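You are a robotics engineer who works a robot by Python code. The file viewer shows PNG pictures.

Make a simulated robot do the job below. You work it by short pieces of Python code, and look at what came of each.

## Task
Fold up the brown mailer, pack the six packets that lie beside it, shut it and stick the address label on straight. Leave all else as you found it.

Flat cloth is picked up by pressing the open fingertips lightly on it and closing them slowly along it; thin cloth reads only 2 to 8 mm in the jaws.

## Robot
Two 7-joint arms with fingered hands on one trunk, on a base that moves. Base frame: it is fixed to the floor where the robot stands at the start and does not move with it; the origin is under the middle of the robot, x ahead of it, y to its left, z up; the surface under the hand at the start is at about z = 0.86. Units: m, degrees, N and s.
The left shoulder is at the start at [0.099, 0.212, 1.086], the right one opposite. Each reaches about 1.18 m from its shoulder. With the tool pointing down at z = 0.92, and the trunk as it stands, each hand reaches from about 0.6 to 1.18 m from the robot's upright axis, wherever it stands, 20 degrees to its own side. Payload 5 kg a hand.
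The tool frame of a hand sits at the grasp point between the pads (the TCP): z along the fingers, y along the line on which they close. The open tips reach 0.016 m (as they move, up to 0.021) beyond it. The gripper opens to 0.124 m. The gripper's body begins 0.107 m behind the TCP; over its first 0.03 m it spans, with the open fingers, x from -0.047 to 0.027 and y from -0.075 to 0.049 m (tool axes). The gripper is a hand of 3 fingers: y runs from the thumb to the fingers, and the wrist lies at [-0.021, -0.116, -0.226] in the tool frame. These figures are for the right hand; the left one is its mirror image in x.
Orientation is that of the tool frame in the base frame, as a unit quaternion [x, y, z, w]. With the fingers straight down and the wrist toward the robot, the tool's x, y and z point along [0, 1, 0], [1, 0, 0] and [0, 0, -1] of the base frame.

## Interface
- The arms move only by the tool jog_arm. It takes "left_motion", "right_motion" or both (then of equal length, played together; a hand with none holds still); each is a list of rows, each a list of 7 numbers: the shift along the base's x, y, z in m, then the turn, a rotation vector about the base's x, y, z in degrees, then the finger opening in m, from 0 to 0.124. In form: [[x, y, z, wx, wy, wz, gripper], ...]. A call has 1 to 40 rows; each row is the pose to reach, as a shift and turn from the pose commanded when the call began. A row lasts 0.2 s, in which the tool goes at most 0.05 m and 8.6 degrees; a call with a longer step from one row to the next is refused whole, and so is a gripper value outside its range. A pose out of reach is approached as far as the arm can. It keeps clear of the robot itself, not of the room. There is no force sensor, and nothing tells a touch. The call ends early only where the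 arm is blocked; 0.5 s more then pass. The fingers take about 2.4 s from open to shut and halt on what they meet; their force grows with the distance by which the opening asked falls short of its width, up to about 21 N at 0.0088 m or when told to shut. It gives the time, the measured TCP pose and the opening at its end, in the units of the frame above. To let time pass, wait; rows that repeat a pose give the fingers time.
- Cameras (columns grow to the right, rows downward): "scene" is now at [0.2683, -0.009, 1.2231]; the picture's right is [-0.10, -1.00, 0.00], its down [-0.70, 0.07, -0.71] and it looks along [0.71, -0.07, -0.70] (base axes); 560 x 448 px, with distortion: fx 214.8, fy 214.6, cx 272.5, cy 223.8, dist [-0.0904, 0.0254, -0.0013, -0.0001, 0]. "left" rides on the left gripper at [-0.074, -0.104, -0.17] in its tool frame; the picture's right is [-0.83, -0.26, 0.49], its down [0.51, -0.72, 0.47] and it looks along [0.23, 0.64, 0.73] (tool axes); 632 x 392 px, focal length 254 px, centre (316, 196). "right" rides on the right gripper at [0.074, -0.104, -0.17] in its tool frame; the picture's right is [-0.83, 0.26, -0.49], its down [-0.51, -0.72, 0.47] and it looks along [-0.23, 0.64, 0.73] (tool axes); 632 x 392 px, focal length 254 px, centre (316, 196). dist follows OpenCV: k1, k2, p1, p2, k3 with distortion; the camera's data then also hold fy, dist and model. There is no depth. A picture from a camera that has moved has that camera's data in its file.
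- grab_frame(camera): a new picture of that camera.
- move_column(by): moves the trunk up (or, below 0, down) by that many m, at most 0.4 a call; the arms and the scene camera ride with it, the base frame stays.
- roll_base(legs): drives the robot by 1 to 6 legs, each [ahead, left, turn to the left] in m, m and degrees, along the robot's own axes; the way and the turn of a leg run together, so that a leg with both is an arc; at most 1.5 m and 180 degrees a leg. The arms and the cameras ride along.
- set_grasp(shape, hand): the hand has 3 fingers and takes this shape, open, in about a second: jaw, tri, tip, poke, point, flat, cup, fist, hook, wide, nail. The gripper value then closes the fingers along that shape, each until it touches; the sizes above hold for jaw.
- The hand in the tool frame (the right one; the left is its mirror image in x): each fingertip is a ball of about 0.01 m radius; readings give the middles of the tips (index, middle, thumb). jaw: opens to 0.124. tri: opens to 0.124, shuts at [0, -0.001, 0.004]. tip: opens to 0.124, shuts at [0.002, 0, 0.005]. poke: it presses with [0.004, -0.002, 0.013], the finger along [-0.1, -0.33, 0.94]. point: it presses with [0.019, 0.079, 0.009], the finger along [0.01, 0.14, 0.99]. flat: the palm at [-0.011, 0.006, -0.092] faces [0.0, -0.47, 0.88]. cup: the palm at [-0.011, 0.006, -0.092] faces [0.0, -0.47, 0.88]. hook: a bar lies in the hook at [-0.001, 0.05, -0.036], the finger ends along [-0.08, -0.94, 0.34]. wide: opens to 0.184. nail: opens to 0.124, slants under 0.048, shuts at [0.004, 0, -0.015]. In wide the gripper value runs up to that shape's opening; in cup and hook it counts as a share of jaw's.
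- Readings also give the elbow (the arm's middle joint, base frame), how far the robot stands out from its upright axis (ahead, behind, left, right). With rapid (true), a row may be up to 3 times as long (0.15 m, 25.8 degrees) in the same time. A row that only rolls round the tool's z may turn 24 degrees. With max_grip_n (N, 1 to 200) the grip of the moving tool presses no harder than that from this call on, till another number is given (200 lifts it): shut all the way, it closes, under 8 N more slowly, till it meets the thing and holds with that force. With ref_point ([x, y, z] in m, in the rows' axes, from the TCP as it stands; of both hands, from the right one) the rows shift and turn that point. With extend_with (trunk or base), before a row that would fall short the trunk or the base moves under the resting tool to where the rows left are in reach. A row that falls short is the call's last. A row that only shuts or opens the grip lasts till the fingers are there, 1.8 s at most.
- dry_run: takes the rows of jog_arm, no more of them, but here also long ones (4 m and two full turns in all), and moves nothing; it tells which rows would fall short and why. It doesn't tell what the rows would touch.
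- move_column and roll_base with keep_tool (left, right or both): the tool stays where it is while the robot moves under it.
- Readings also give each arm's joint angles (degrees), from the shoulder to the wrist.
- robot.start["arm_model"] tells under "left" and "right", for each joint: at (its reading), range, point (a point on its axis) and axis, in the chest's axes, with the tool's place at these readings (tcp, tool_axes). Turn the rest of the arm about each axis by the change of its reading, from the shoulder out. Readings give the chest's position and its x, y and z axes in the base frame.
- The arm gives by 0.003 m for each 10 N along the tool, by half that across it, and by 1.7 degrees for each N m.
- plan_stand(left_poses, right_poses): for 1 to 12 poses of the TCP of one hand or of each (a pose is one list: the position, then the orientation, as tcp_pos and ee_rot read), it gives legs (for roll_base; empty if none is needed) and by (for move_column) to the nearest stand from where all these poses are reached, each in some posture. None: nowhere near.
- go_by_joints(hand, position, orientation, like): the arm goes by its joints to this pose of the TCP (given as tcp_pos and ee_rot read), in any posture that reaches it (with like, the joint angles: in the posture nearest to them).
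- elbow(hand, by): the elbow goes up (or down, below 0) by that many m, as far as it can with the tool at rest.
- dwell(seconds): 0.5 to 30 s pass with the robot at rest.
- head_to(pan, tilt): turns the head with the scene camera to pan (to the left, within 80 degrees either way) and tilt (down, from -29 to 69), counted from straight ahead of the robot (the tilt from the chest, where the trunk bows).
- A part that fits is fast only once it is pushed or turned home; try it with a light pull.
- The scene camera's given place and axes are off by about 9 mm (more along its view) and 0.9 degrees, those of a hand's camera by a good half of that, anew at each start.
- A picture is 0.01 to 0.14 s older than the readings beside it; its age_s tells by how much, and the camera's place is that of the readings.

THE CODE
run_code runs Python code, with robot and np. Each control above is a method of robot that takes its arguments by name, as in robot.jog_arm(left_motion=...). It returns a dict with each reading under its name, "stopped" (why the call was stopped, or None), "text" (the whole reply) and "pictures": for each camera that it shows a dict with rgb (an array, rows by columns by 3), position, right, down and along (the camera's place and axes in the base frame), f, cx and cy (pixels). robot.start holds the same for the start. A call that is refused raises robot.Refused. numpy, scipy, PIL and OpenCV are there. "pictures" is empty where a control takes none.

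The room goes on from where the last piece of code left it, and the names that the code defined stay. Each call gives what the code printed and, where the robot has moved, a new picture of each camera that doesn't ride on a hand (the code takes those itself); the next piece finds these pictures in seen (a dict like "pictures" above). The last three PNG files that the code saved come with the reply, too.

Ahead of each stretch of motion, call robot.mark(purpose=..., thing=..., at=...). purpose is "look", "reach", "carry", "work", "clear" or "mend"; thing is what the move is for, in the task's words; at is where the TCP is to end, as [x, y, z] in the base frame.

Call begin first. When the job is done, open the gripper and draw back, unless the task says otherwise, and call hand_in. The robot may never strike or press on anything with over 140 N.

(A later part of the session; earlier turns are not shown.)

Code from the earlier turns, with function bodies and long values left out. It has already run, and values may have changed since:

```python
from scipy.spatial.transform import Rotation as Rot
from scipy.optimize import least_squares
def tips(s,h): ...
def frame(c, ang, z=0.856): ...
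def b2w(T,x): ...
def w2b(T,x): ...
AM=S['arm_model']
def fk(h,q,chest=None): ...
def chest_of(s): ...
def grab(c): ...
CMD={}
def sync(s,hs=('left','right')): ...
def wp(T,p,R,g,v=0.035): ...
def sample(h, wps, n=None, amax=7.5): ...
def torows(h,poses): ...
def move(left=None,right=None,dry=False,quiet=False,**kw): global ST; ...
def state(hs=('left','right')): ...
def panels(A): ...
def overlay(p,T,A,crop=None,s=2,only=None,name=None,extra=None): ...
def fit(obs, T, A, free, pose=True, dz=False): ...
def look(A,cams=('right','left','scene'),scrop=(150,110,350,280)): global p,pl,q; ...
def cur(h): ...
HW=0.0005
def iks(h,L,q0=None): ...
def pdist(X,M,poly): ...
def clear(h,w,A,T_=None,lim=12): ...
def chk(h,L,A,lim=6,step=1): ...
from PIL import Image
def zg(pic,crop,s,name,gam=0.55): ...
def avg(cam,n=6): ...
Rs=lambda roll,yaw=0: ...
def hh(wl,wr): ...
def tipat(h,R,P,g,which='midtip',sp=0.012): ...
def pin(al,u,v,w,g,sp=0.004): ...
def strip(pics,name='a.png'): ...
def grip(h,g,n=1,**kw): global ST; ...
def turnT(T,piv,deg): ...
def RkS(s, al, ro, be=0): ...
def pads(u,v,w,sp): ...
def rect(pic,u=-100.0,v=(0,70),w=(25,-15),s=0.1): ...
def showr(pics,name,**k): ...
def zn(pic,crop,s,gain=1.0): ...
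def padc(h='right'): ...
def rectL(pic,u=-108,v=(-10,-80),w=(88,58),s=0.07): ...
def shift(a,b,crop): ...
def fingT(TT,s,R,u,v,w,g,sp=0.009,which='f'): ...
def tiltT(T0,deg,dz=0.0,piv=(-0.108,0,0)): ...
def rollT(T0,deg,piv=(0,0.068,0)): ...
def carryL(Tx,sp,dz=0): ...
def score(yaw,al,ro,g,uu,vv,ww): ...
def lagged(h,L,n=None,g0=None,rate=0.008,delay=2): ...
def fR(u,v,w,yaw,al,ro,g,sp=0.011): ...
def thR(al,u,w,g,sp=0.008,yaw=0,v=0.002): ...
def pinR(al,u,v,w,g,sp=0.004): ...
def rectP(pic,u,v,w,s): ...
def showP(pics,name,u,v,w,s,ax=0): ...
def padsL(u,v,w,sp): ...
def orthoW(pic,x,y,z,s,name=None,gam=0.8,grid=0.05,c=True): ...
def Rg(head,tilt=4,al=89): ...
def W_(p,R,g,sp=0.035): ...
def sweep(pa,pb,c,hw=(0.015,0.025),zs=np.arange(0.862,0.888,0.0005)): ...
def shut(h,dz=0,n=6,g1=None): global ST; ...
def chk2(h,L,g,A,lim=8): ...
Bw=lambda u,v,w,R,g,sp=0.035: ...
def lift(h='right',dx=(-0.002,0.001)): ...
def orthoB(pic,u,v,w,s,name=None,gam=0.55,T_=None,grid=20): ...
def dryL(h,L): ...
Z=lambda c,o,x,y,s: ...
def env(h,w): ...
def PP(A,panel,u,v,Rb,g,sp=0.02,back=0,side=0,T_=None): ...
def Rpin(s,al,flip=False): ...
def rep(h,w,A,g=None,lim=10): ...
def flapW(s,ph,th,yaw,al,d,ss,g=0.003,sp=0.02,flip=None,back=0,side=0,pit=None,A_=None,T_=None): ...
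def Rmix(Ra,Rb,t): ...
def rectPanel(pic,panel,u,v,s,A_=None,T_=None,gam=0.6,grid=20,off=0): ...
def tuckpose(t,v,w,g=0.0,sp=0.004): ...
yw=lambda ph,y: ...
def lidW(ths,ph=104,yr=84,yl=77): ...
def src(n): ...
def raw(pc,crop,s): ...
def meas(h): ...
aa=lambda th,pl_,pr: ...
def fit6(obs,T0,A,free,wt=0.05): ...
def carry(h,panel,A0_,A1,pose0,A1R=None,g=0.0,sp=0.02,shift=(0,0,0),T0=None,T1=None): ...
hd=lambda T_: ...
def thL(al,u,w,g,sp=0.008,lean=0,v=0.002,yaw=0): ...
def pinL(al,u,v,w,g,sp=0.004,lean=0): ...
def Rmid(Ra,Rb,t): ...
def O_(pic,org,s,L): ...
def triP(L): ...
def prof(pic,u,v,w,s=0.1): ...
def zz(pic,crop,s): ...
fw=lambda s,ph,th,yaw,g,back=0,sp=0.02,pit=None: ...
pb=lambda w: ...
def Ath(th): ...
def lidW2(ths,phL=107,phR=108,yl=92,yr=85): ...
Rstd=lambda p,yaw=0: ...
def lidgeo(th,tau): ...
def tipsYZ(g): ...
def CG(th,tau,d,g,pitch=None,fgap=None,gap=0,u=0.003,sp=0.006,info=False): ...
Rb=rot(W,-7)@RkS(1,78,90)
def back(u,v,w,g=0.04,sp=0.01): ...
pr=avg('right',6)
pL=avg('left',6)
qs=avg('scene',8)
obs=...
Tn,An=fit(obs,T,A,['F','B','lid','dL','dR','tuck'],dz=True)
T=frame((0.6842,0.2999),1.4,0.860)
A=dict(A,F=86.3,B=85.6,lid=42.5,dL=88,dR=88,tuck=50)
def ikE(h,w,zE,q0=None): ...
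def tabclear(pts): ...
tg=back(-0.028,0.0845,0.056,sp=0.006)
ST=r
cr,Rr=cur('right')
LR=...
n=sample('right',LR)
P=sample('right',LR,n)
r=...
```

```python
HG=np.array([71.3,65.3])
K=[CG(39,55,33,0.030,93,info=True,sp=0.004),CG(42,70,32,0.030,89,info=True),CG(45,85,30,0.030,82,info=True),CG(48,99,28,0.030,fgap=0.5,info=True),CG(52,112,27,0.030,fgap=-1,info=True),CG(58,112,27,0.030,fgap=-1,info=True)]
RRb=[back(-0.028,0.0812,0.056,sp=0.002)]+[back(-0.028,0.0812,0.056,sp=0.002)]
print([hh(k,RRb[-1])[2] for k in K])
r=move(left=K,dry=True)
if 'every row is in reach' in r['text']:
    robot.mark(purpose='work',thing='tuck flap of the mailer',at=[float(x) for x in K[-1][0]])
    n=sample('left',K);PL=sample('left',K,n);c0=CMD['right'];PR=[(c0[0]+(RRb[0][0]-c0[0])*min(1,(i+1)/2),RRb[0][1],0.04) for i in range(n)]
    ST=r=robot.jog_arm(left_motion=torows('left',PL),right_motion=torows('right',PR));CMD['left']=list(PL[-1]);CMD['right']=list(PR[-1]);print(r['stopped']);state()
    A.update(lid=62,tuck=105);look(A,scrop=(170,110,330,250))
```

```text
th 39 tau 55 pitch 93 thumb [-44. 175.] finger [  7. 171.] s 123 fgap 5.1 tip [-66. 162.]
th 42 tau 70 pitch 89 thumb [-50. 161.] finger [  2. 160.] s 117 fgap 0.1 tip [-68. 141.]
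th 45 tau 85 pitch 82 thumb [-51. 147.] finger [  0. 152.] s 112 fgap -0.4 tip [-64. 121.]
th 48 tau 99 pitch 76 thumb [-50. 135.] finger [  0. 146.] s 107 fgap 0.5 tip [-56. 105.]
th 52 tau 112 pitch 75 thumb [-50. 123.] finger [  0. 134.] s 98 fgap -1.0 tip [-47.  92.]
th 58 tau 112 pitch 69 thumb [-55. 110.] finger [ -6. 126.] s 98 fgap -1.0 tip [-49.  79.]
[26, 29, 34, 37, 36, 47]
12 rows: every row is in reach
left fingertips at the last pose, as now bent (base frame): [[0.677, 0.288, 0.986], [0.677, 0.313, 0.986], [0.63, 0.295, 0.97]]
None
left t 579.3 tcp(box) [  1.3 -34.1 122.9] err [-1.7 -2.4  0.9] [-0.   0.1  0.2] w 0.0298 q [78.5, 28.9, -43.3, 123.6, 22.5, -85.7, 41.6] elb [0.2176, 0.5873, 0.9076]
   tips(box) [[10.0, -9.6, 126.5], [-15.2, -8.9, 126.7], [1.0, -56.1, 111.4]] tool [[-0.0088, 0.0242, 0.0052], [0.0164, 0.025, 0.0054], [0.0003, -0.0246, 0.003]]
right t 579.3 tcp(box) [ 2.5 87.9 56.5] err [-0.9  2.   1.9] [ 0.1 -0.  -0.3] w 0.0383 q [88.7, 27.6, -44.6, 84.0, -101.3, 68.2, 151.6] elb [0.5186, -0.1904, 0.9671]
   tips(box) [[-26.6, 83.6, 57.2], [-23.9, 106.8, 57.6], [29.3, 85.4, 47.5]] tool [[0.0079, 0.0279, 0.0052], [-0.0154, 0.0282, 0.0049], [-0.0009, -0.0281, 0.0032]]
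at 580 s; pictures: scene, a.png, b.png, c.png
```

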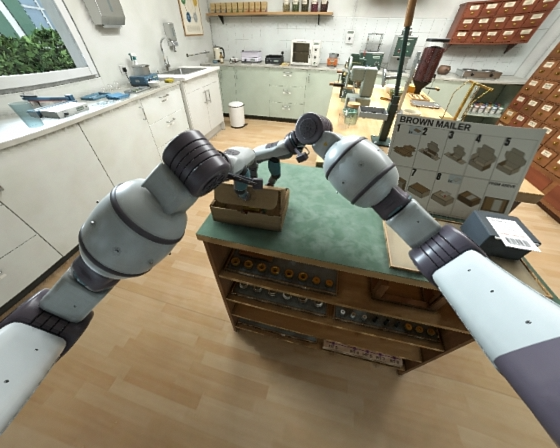

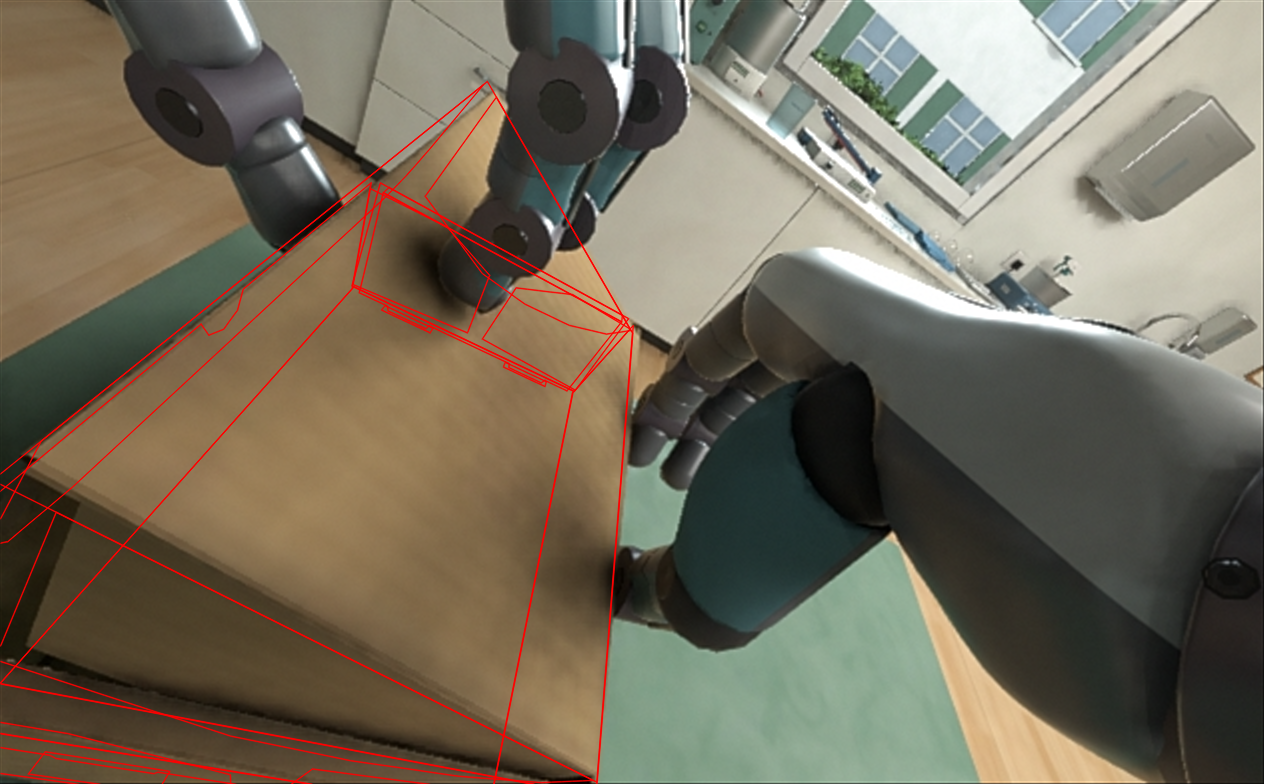

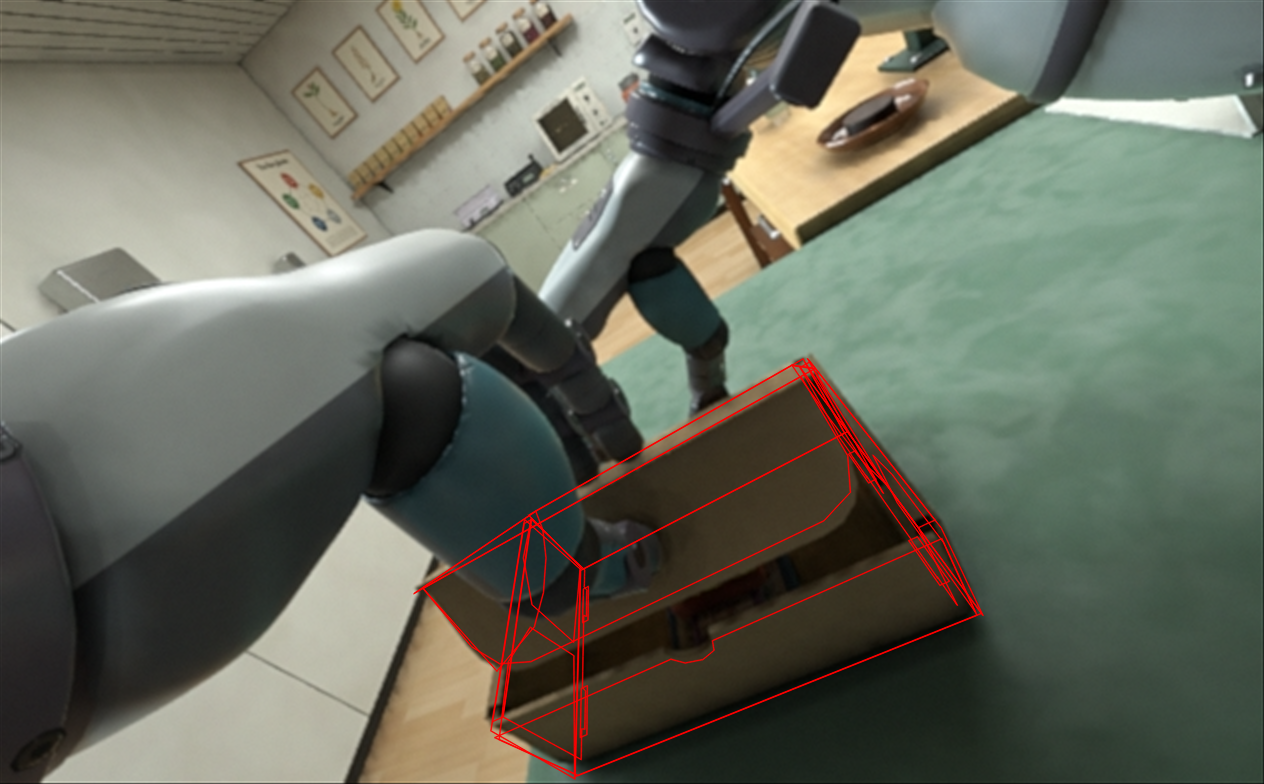

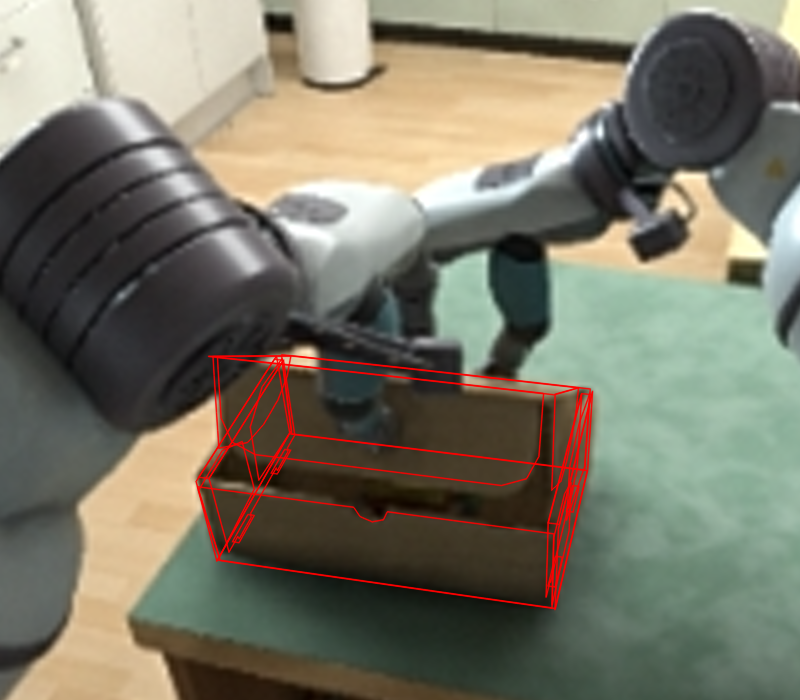

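```python
pr=avg('right',6);pL=avg('left',8);qs=avg('scene',8)
zg(pL,(195,165,505,392),4,'b.png',0.5);zg(qs,(200,170,300,240),12,'c.png',0.55)
```

```text
at 580 s; pictures: b.png, c.png
```

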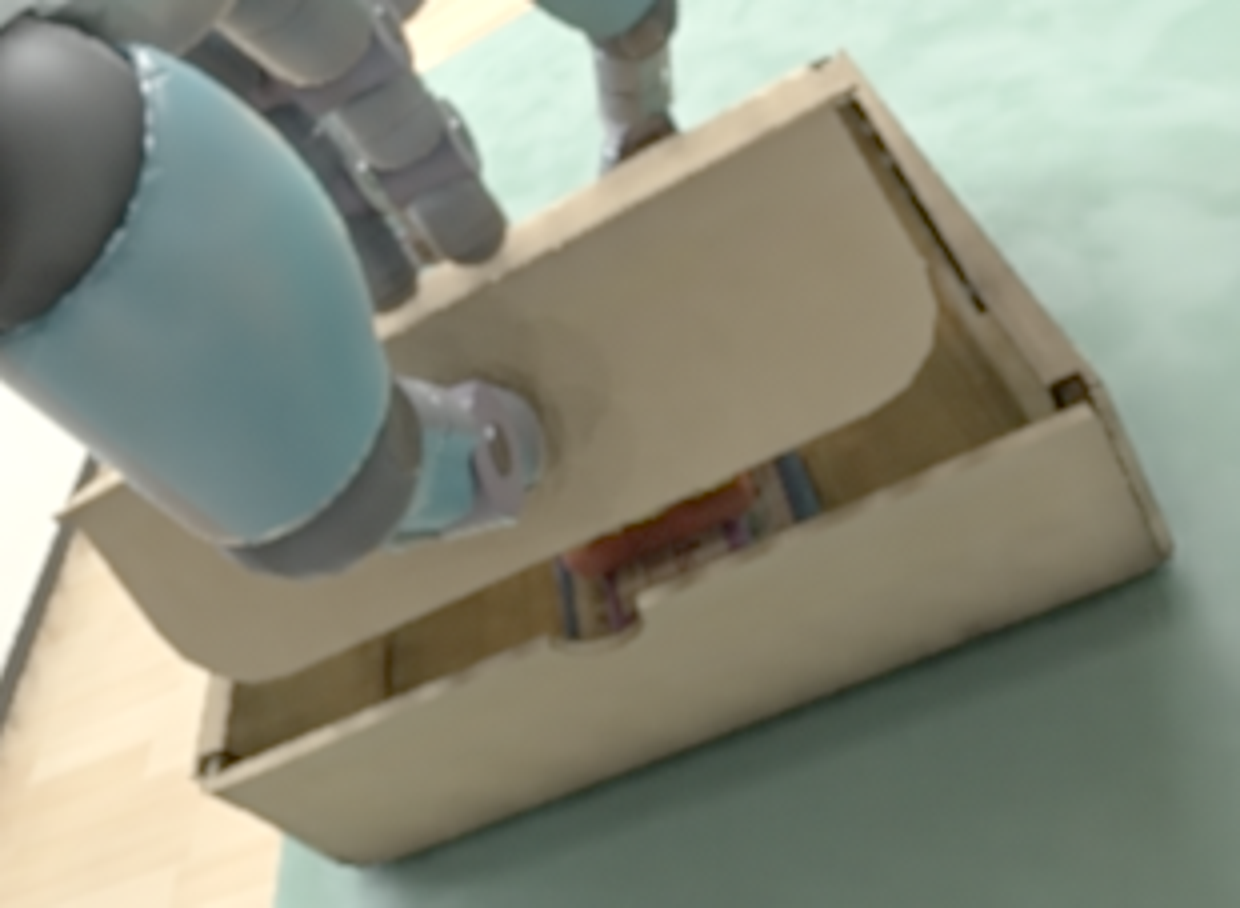

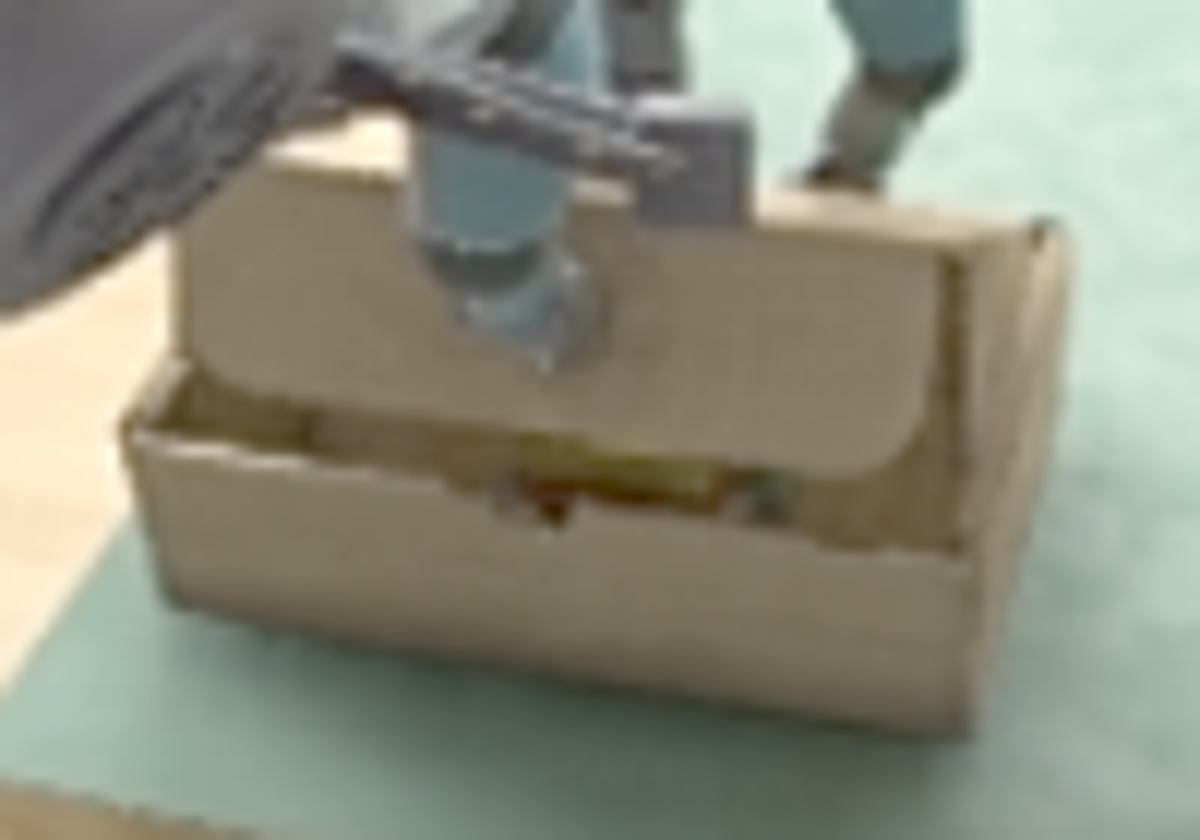

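```python
obs=O_(pL,(195,165),4,[(1165,558,'F',107,-67),(352,865,'F',-107,-67),(1090,410,'F',106,-131),(210,790,'F',-106,-131),(858,88,'lid',98.5,262),(55,517,'lid',-98.5,262),(868,412,'tuck',73,318),(285,682,'tuck',-73,318),(937,310,'tuck',93,298),(842,52,'oR',173,68)])+O_(qs,(200,170),12,[(168,600,'F',-108,-67),(970,740,'F',108,-67),(135,432,'F',-106,-131),(972,562,'F',106,-131),(965,248,'lid',98.5,262),(850,478,'tuck',73,318),(265,395,'tuck',-73,318),(1062,225,'oR',173,68)])+O_(pr,(0,0),2,[(22,460,'lid',98.5,262),(495,92,'lid',-98.5,262),(638,328,'lid',-98.5,131),(590,778,'lid',98.5,131)])
T6,A6=fit6(obs,T,A,['F','B','lid','tuck'])
Tn,An=fit(obs,T,A,['F','B','lid','tuck'],dz=True)
for TT,AA in ((T6,A6),(Tn,An)):
    pn=panels(AA);g_=lambda n,u,v:(pn[n][0][:3,:3]@[u/1000,v/1000,HW]+pn[n][0][:3,3])*1000
    H_,tip,Ft=g_('lid',0,131),g_('tuck',0,318),g_('F',0,-131);print(H_.round(1),tip.round(1),Ft.round(1),np.linalg.norm(tip-H_).round(1),np.linalg.norm(Ft-H_).round(1),(w2b(TT,tips(ST,'left'))*1000).round(1).tolist())
```

```text
d [-1.   4.8 -1.2 -1.3 -0.5 -1.2] {'F': 84.6, 'B': 89.9, 'lid': 58.7, 'tuck': 97.7} res [-1.6, 0.4, 4.1, 0.2, -2.7, 0.4, -0.8, 0.1, -4.9, 0.9, -0.3, 2.0, -0.8, -0.4, -3.6, 0.5, -6.6, -9.2, -2.2, 1.1, 0.0, 0.9, -0.0, -0.6, -1.4, 0.3, -0.8, -0.7, -0.4, -1.1, -1.8, -1.4, -2.1, -1.0, 0.5, -0.4, -1.2, 2.1, 0.3, 0.4, -1.6, 6.2, 0.9, 2.2]
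pose [6.901e+02 3.018e+02 4.000e-01 8.583e+02] {'F': 85.9, 'B': 88.9, 'lid': 59.0, 'tuck': 97.5} res [-2.4, 0.9, 4.4, -0.0, -2.7, 1.2, 0.1, -0.2, -3.9, 1.4, -0.6, 1.8, -0.4, -0.2, -3.7, 0.3, -6.1, -8.7, -2.7, 1.2, 0.0, 1.0, -0.2, -0.3, -1.2, 0.5, -0.7, -0.3, -0.2, -0.8, -1.7, -1.2, -2.1, -1.1, 0.3, -0.4, -1.1, 6.5, 0.0, -0.5, -0.3, 4.9, 3.0, 1.4]
[ 0.  67.1 64.5] [  0.  -67.2  81.4] [  0.  -73.   64.2] 135.3 140.1 [[12.3, -17.2, 127.3], [-12.9, -16.9, 127.7], [4.2, -63.5, 111.2]]
[ 0.  68.2 64.5] [  0.  -66.2  83. ] [  0.  -71.5  64.3] 135.6 139.7 [[12.0, -15.4, 128.2], [-13.2, -15.1, 128.4], [3.8, -62.0, 113.1]]
at 580 s; pictures: none, as the robot has not moved
```

```python
T=frame((0.6896,0.3015),0.4,0.8595);HG=np.array([67.8,65.0]);A.update(B=89.2,F=85.3)
K=[CG(59,116,27,0.030,fgap=-1,info=True,sp=0.003),CG(65,117,26.5,0.030,fgap=-1,info=True,sp=0.004),CG(71,116,26,0.030,fgap=-1,info=True,sp=0.004)]
r=move(left=K);state(['right'])
A.update(lid=71.5,tuck=104)
pr=avg('right',6);pL=avg('left',8);qs=avg('scene',8)
zg(pL,(195,150,505,392),4,'b.png',0.5);zg(qs,(200,170,300,240),12,'c.png',0.55);overlay(grab('right'),T,A,name='a.png')
```

```text
th 59 tau 116 pitch 68 thumb [-57. 106.] finger [ -9. 123.] s 96 fgap -1.0 tip [-49.  76.]
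th 65 tau 117 pitch 63 thumb [-61.  93.] finger [-14. 115.] s 95 fgap -1.0 tip [-48.  64.]
th 71 tau 116 pitch 58 thumb [-63.  80.] finger [-19. 106.] s 95 fgap -1.0 tip [-48.  52.]
left t 581.7 tcp(box) [  3.8 -44.8  98.9] err [ 0.8 -1.8  2. ] [-0.2  0.2  0.2] w 0.0291 q [69.6, 32.1, -43.5, 127.6, 10.1, -72.5, 43.5] elb [0.1627, 0.5938, 0.8684]
   tips(box) [[12.5, -21.5, 107.2], [-12.7, -20.8, 107.6], [4.8, -63.6, 82.4]] tool [[-0.0088, 0.0242, 0.0052], [0.0164, 0.025, 0.0054], [-0.001, -0.0247, 0.0041]]
right t 581.7 tcp(box) [ 2.9 81.9 57.6] err [-0.7  1.3  2.5] [ 0.1 -0.  -0.3] w 0.04 q [88.8, 27.6, -44.7, 84.0, -101.3, 68.2, 151.6] elb [0.5186, -0.1904, 0.9671]
   tips(box) [[-26.2, 77.1, 58.3], [-25.8, 99.7, 59.5], [30.4, 81.0, 49.0]] tool [[0.0079, 0.0279, 0.0052], [-0.0146, 0.0302, 0.0045], [-0.0021, -0.0286, 0.0027]]
at 582 s; pictures: scene, b.png, c.png, a.png
```

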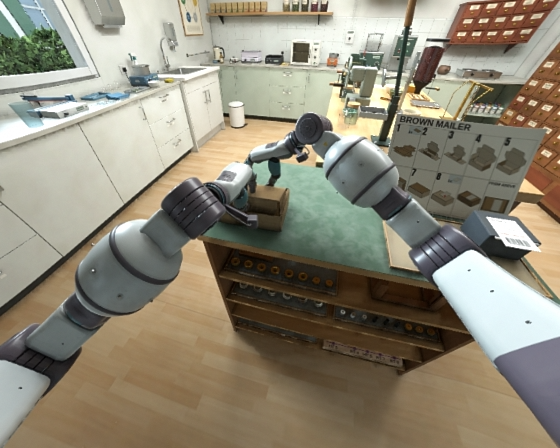

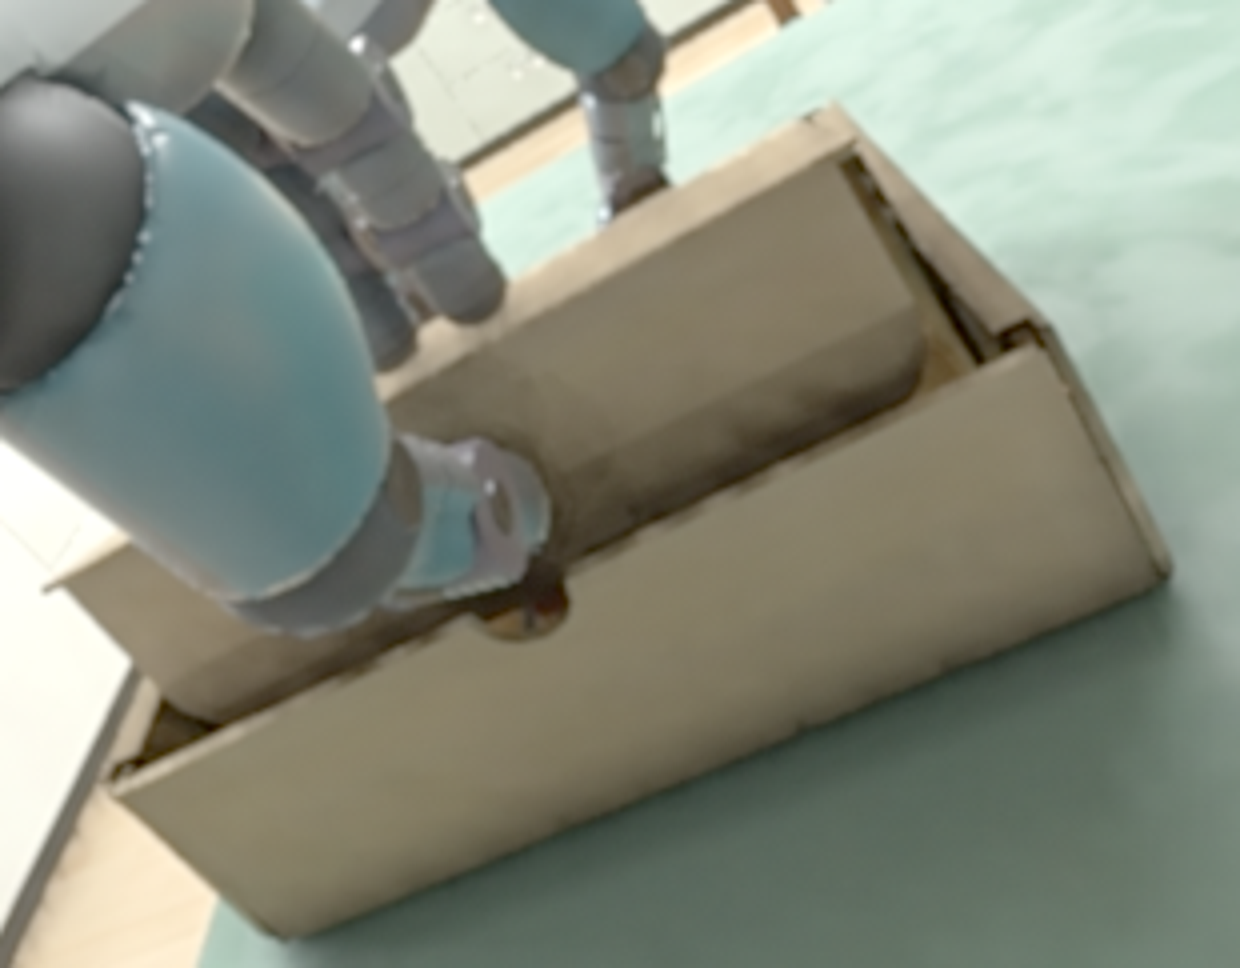

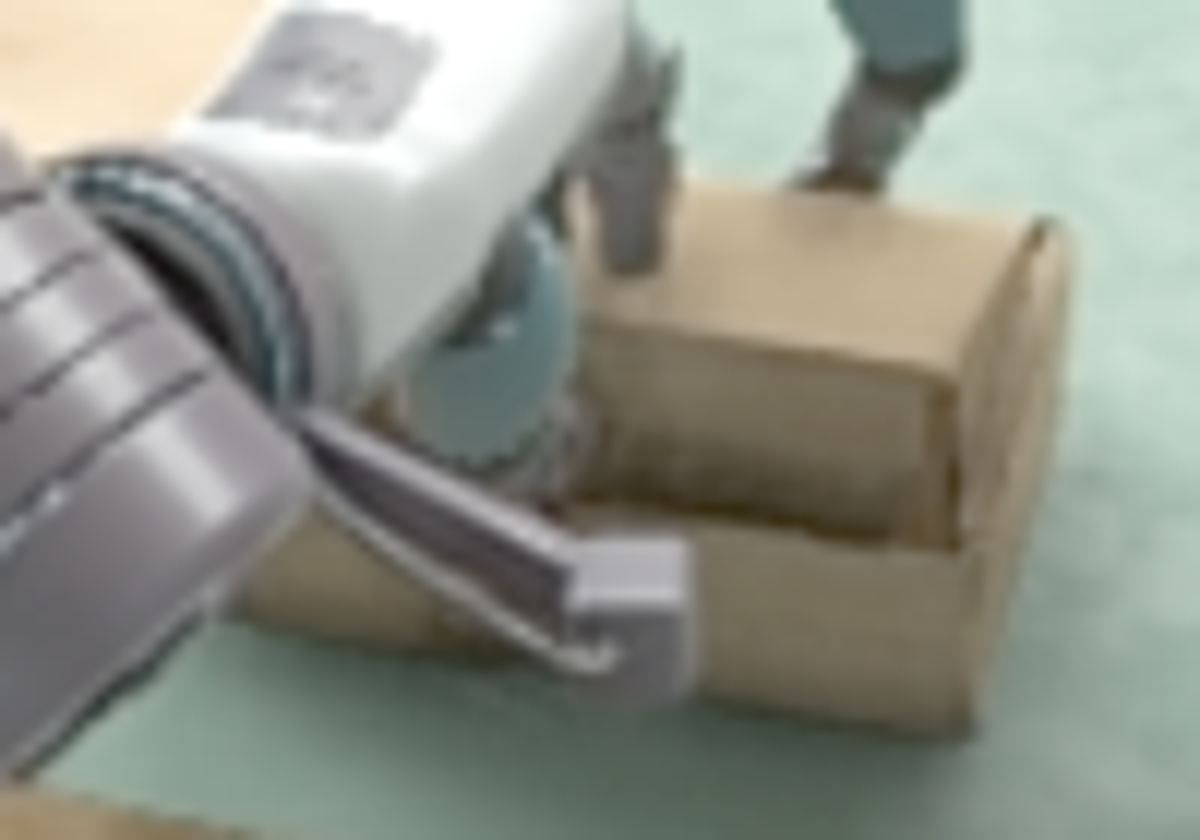

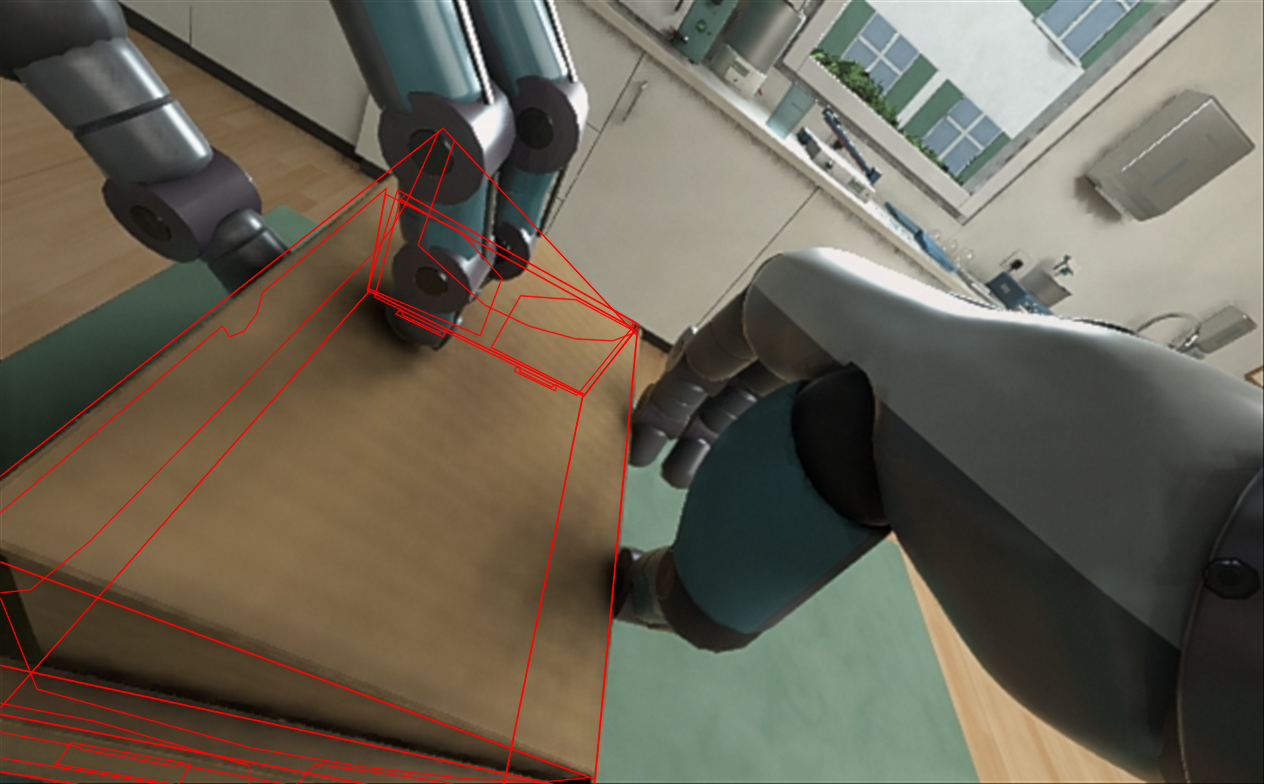

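```python
def FL(th,s,g,pitch,pen=1.5,u=0.003,sp=0.004,info=True):
    a,b,c,t,n=lidgeo(th,90);fc=HG+s*a+(11.5-pen)*b;f,tt=tipsYZ(g);R=Rstd(pitch);P=np.array([u*1000,fc[0],fc[1]])-R@[0,f[0],f[1]]
    if info: print(th,'finger',fc.round(1),'thumb',(P+R@[0,tt[0],tt[1]])[1:].round(1))
    return wp(T,P/1000,R,g,sp)
K=[FL(72.5,95.5,0.038,64,sp=0.002),FL(74,96.5,0.047,70,sp=0.002),FL(82,97.5,0.055,73,sp=0.004),FL(91,98,0.055,74,sp=0.003)]
for k,th in zip(K,(72.5,74,82,90)): print(clear('left',k,dict(A,lid=th+0.8,tuck=90),lim=8),hh(k,CMD['right']))
robot.mark(purpose='work',thing='lid of the mailer, pressed shut',at=[float(x) for x in K[-1][0]])
r=move(left=K);state(['right'])
A.update(lid=90.8,tuck=92)
pr=avg('right',6);pL=avg('left',8);qs=avg('scene',8)
zg(pL,(165,150,505,392),4,'b.png',0.6);zg(qs,(200,170,300,240),12,'c.png',0.6);overlay(grab('right'),T,A,name='a.png')
```

```text
72.5 finger [-20.3 103.3] thumb [-74.4  78.5]
74 finger [-22.2 101.2] thumb [-87.3  79. ]
82 finger [-27.4  88.5] thumb [-101.4   67.1]
91 finger [-30.4  73.3] thumb [-104.7   53.3]
{'F': ('thtip', 5), 'lid': ('idxtip', -1), 'tuck': ('thtip', -3)} ('idx1', 'palm', 65)
{'lid': ('idxtip', -1)} ('idx1', 'palm', 64)
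{'lid': ('idxtip', -1)} ('idx1', 'th0', 71)
{'lid': ('idxtip', -2)} ('idx1', 'th0', 76)
left t 585.5 tcp(box) [  4.  -68.6  68.4] err [ 1.  -0.5  0.7] [0.3 0.2 0.1] w 0.0543 q [73.8, 31.2, -44.1, 125.2, 23.1, -84.8, 41.5] elb [0.1873, 0.5942, 0.8892]
   tips(box) [[14.3, -32.0, 74.0], [-10.1, -32.9, 73.7], [4.0, -104.5, 54.3]] tool [[-0.0103, 0.0367, 0.0049], [0.0141, 0.0358, 0.005], [0.0001, -0.0384, 0.0034]]
right t 585.5 tcp(box) [ 3.  82.2 56.3] err [-0.5  1.6  1.2] [ 0.1 -0.  -0.3] w 0.0425 q [88.6, 27.6, -44.7, 84.1, -101.4, 68.1, 151.6] elb [0.5194, -0.1917, 0.9658]
   tips(box) [[-27.4, 78.0, 57.6], [-25.7, 100.0, 58.2], [32.7, 78.3, 47.9]] tool [[0.0075, 0.0294, 0.0049], [-0.0146, 0.0302, 0.0045], [0.0006, -0.0311, 0.002]]
at 586 s; pictures: scene, b.png, c.png, a.png
```

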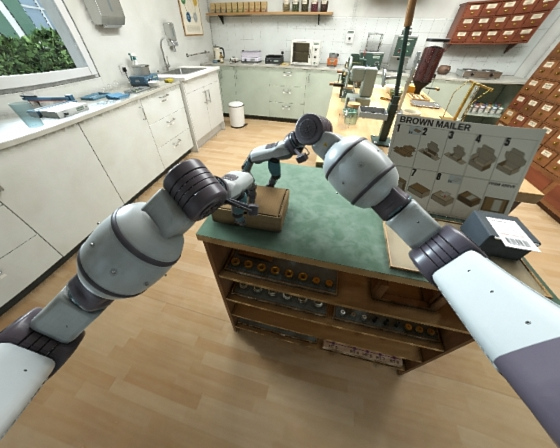

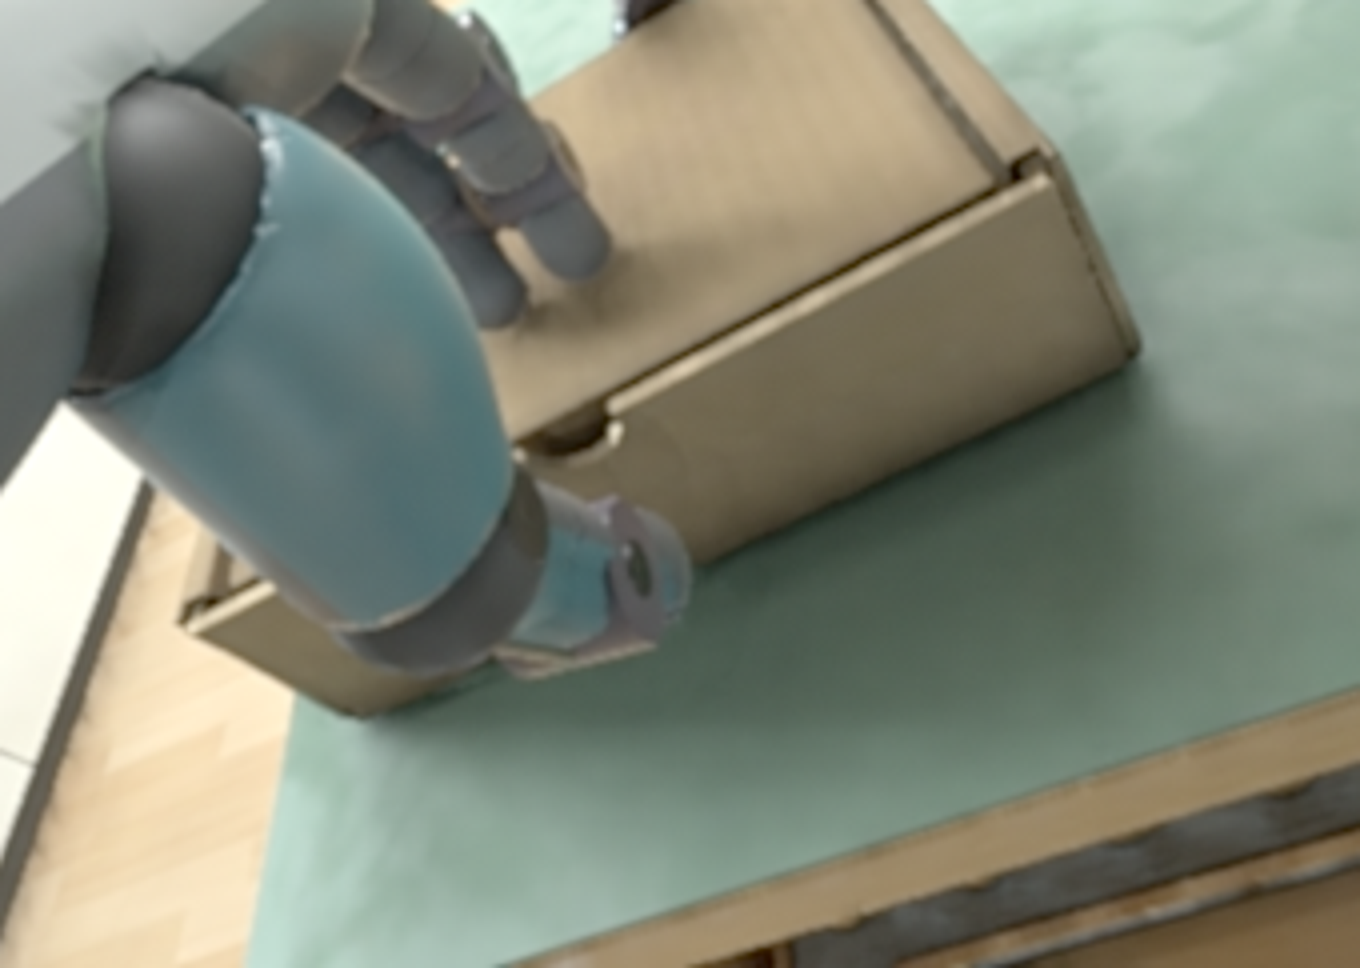

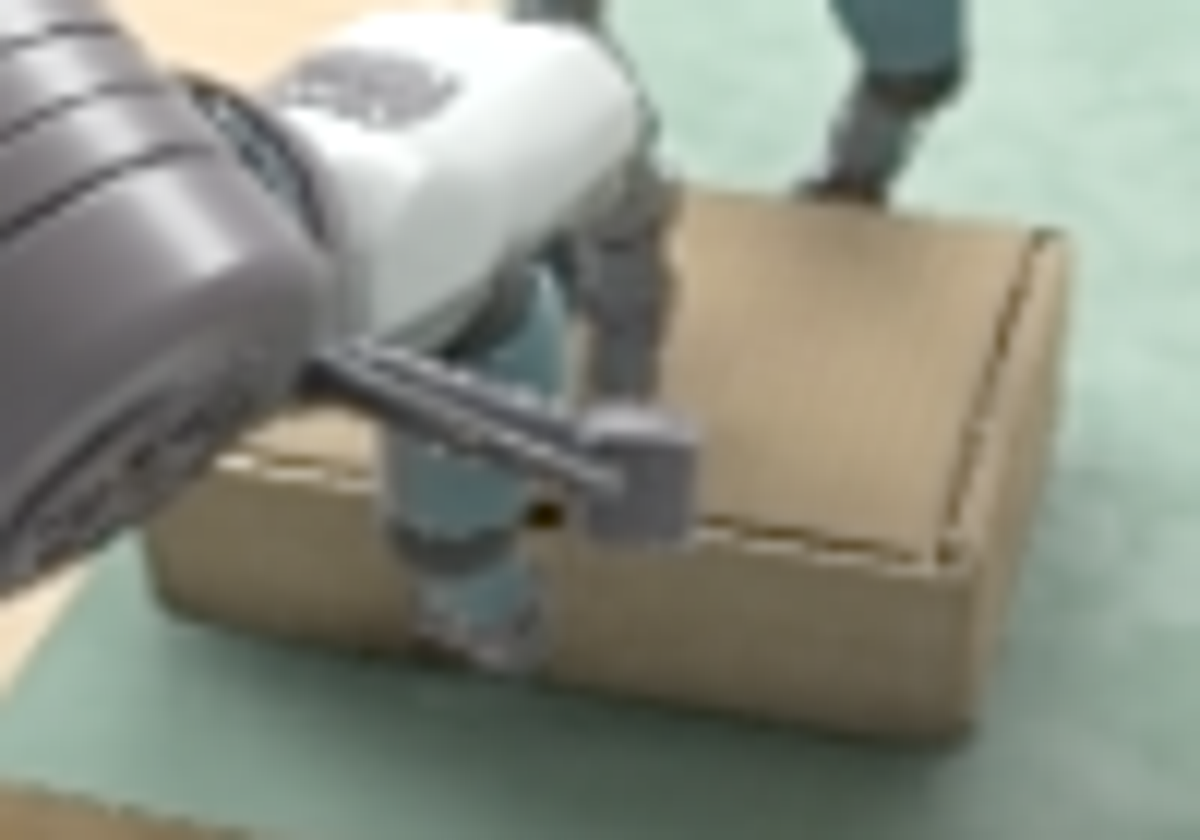

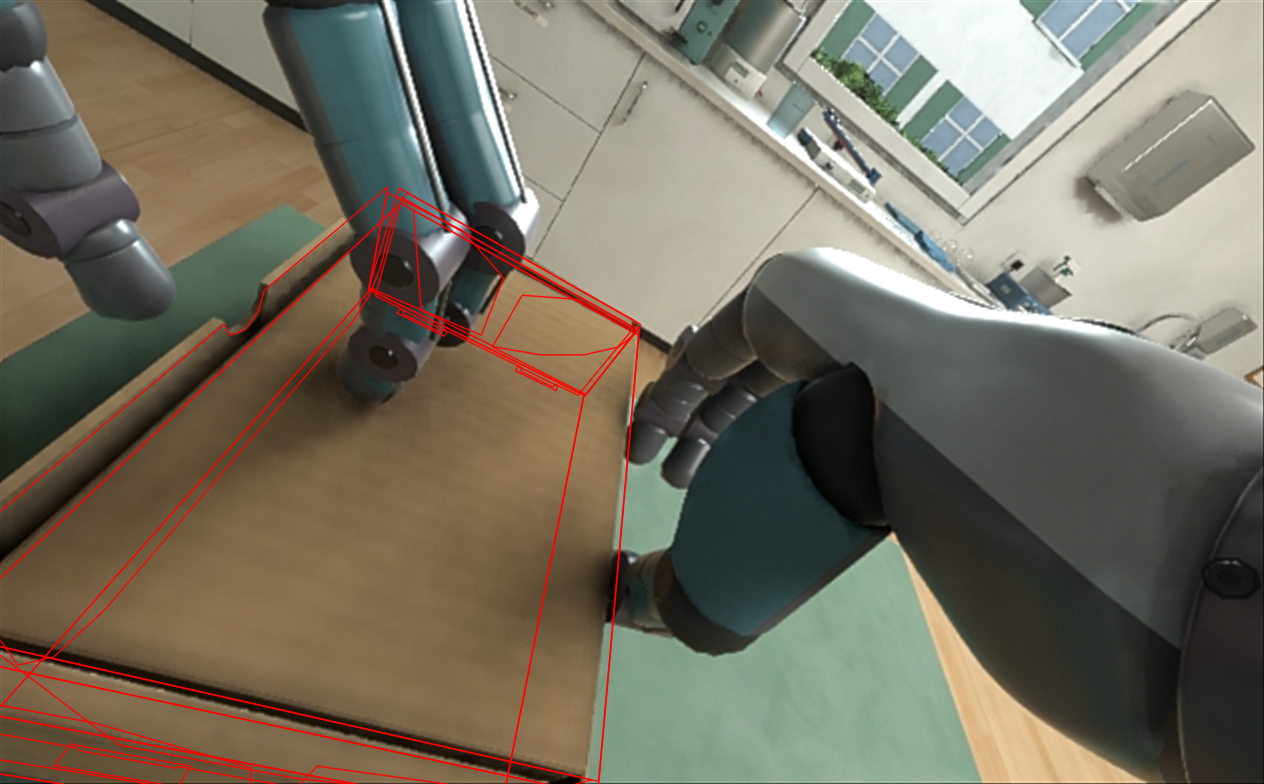

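```python
pr0=pr;cl,Rl=cur('left')
robot.mark(purpose='clear',thing='lid of the mailer',at=[float(x) for x in b2w(T,cl+[0,0,0.03])])
r=move(left=[wp(T,cl+[0,0,0.008],Rl,0.055,0.003),wp(T,cl+[0,0,0.03],Rl,0.055,0.009)])
pr=avg('right',6);pL=avg('left',8);qs=avg('scene',8)
Image.fromarray(np.vstack([x['rgb'][90:392,0:340].astype('uint8') for x in (pr0,pr)])).resize((680,1208),Image.BICUBIC).save('a.png')
zg(pL,(165,120,505,392),4,'b.png',0.6);zg(qs,(200,170,300,240),12,'c.png',0.6)
```

```text
left t 587.1 tcp(box) [  3.9 -68.8  97.4] err [ 0.9 -0.7 -0.3] [0.2 0.  0.1] w 0.0546 q [76.2, 30.4, -42.9, 125.6, 25.5, -87.8, 41.1] elb [0.2033, 0.5931, 0.8979]
   tips(box) [[14.2, -32.2, 102.9], [-10.3, -31.7, 102.8], [3.9, -104.8, 83.4]] tool [[-0.0103, 0.0367, 0.0049], [0.0142, 0.0372, 0.0052], [0.0001, -0.0384, 0.0034]]
at 587 s; pictures: scene, a.png, b.png, c.png
```

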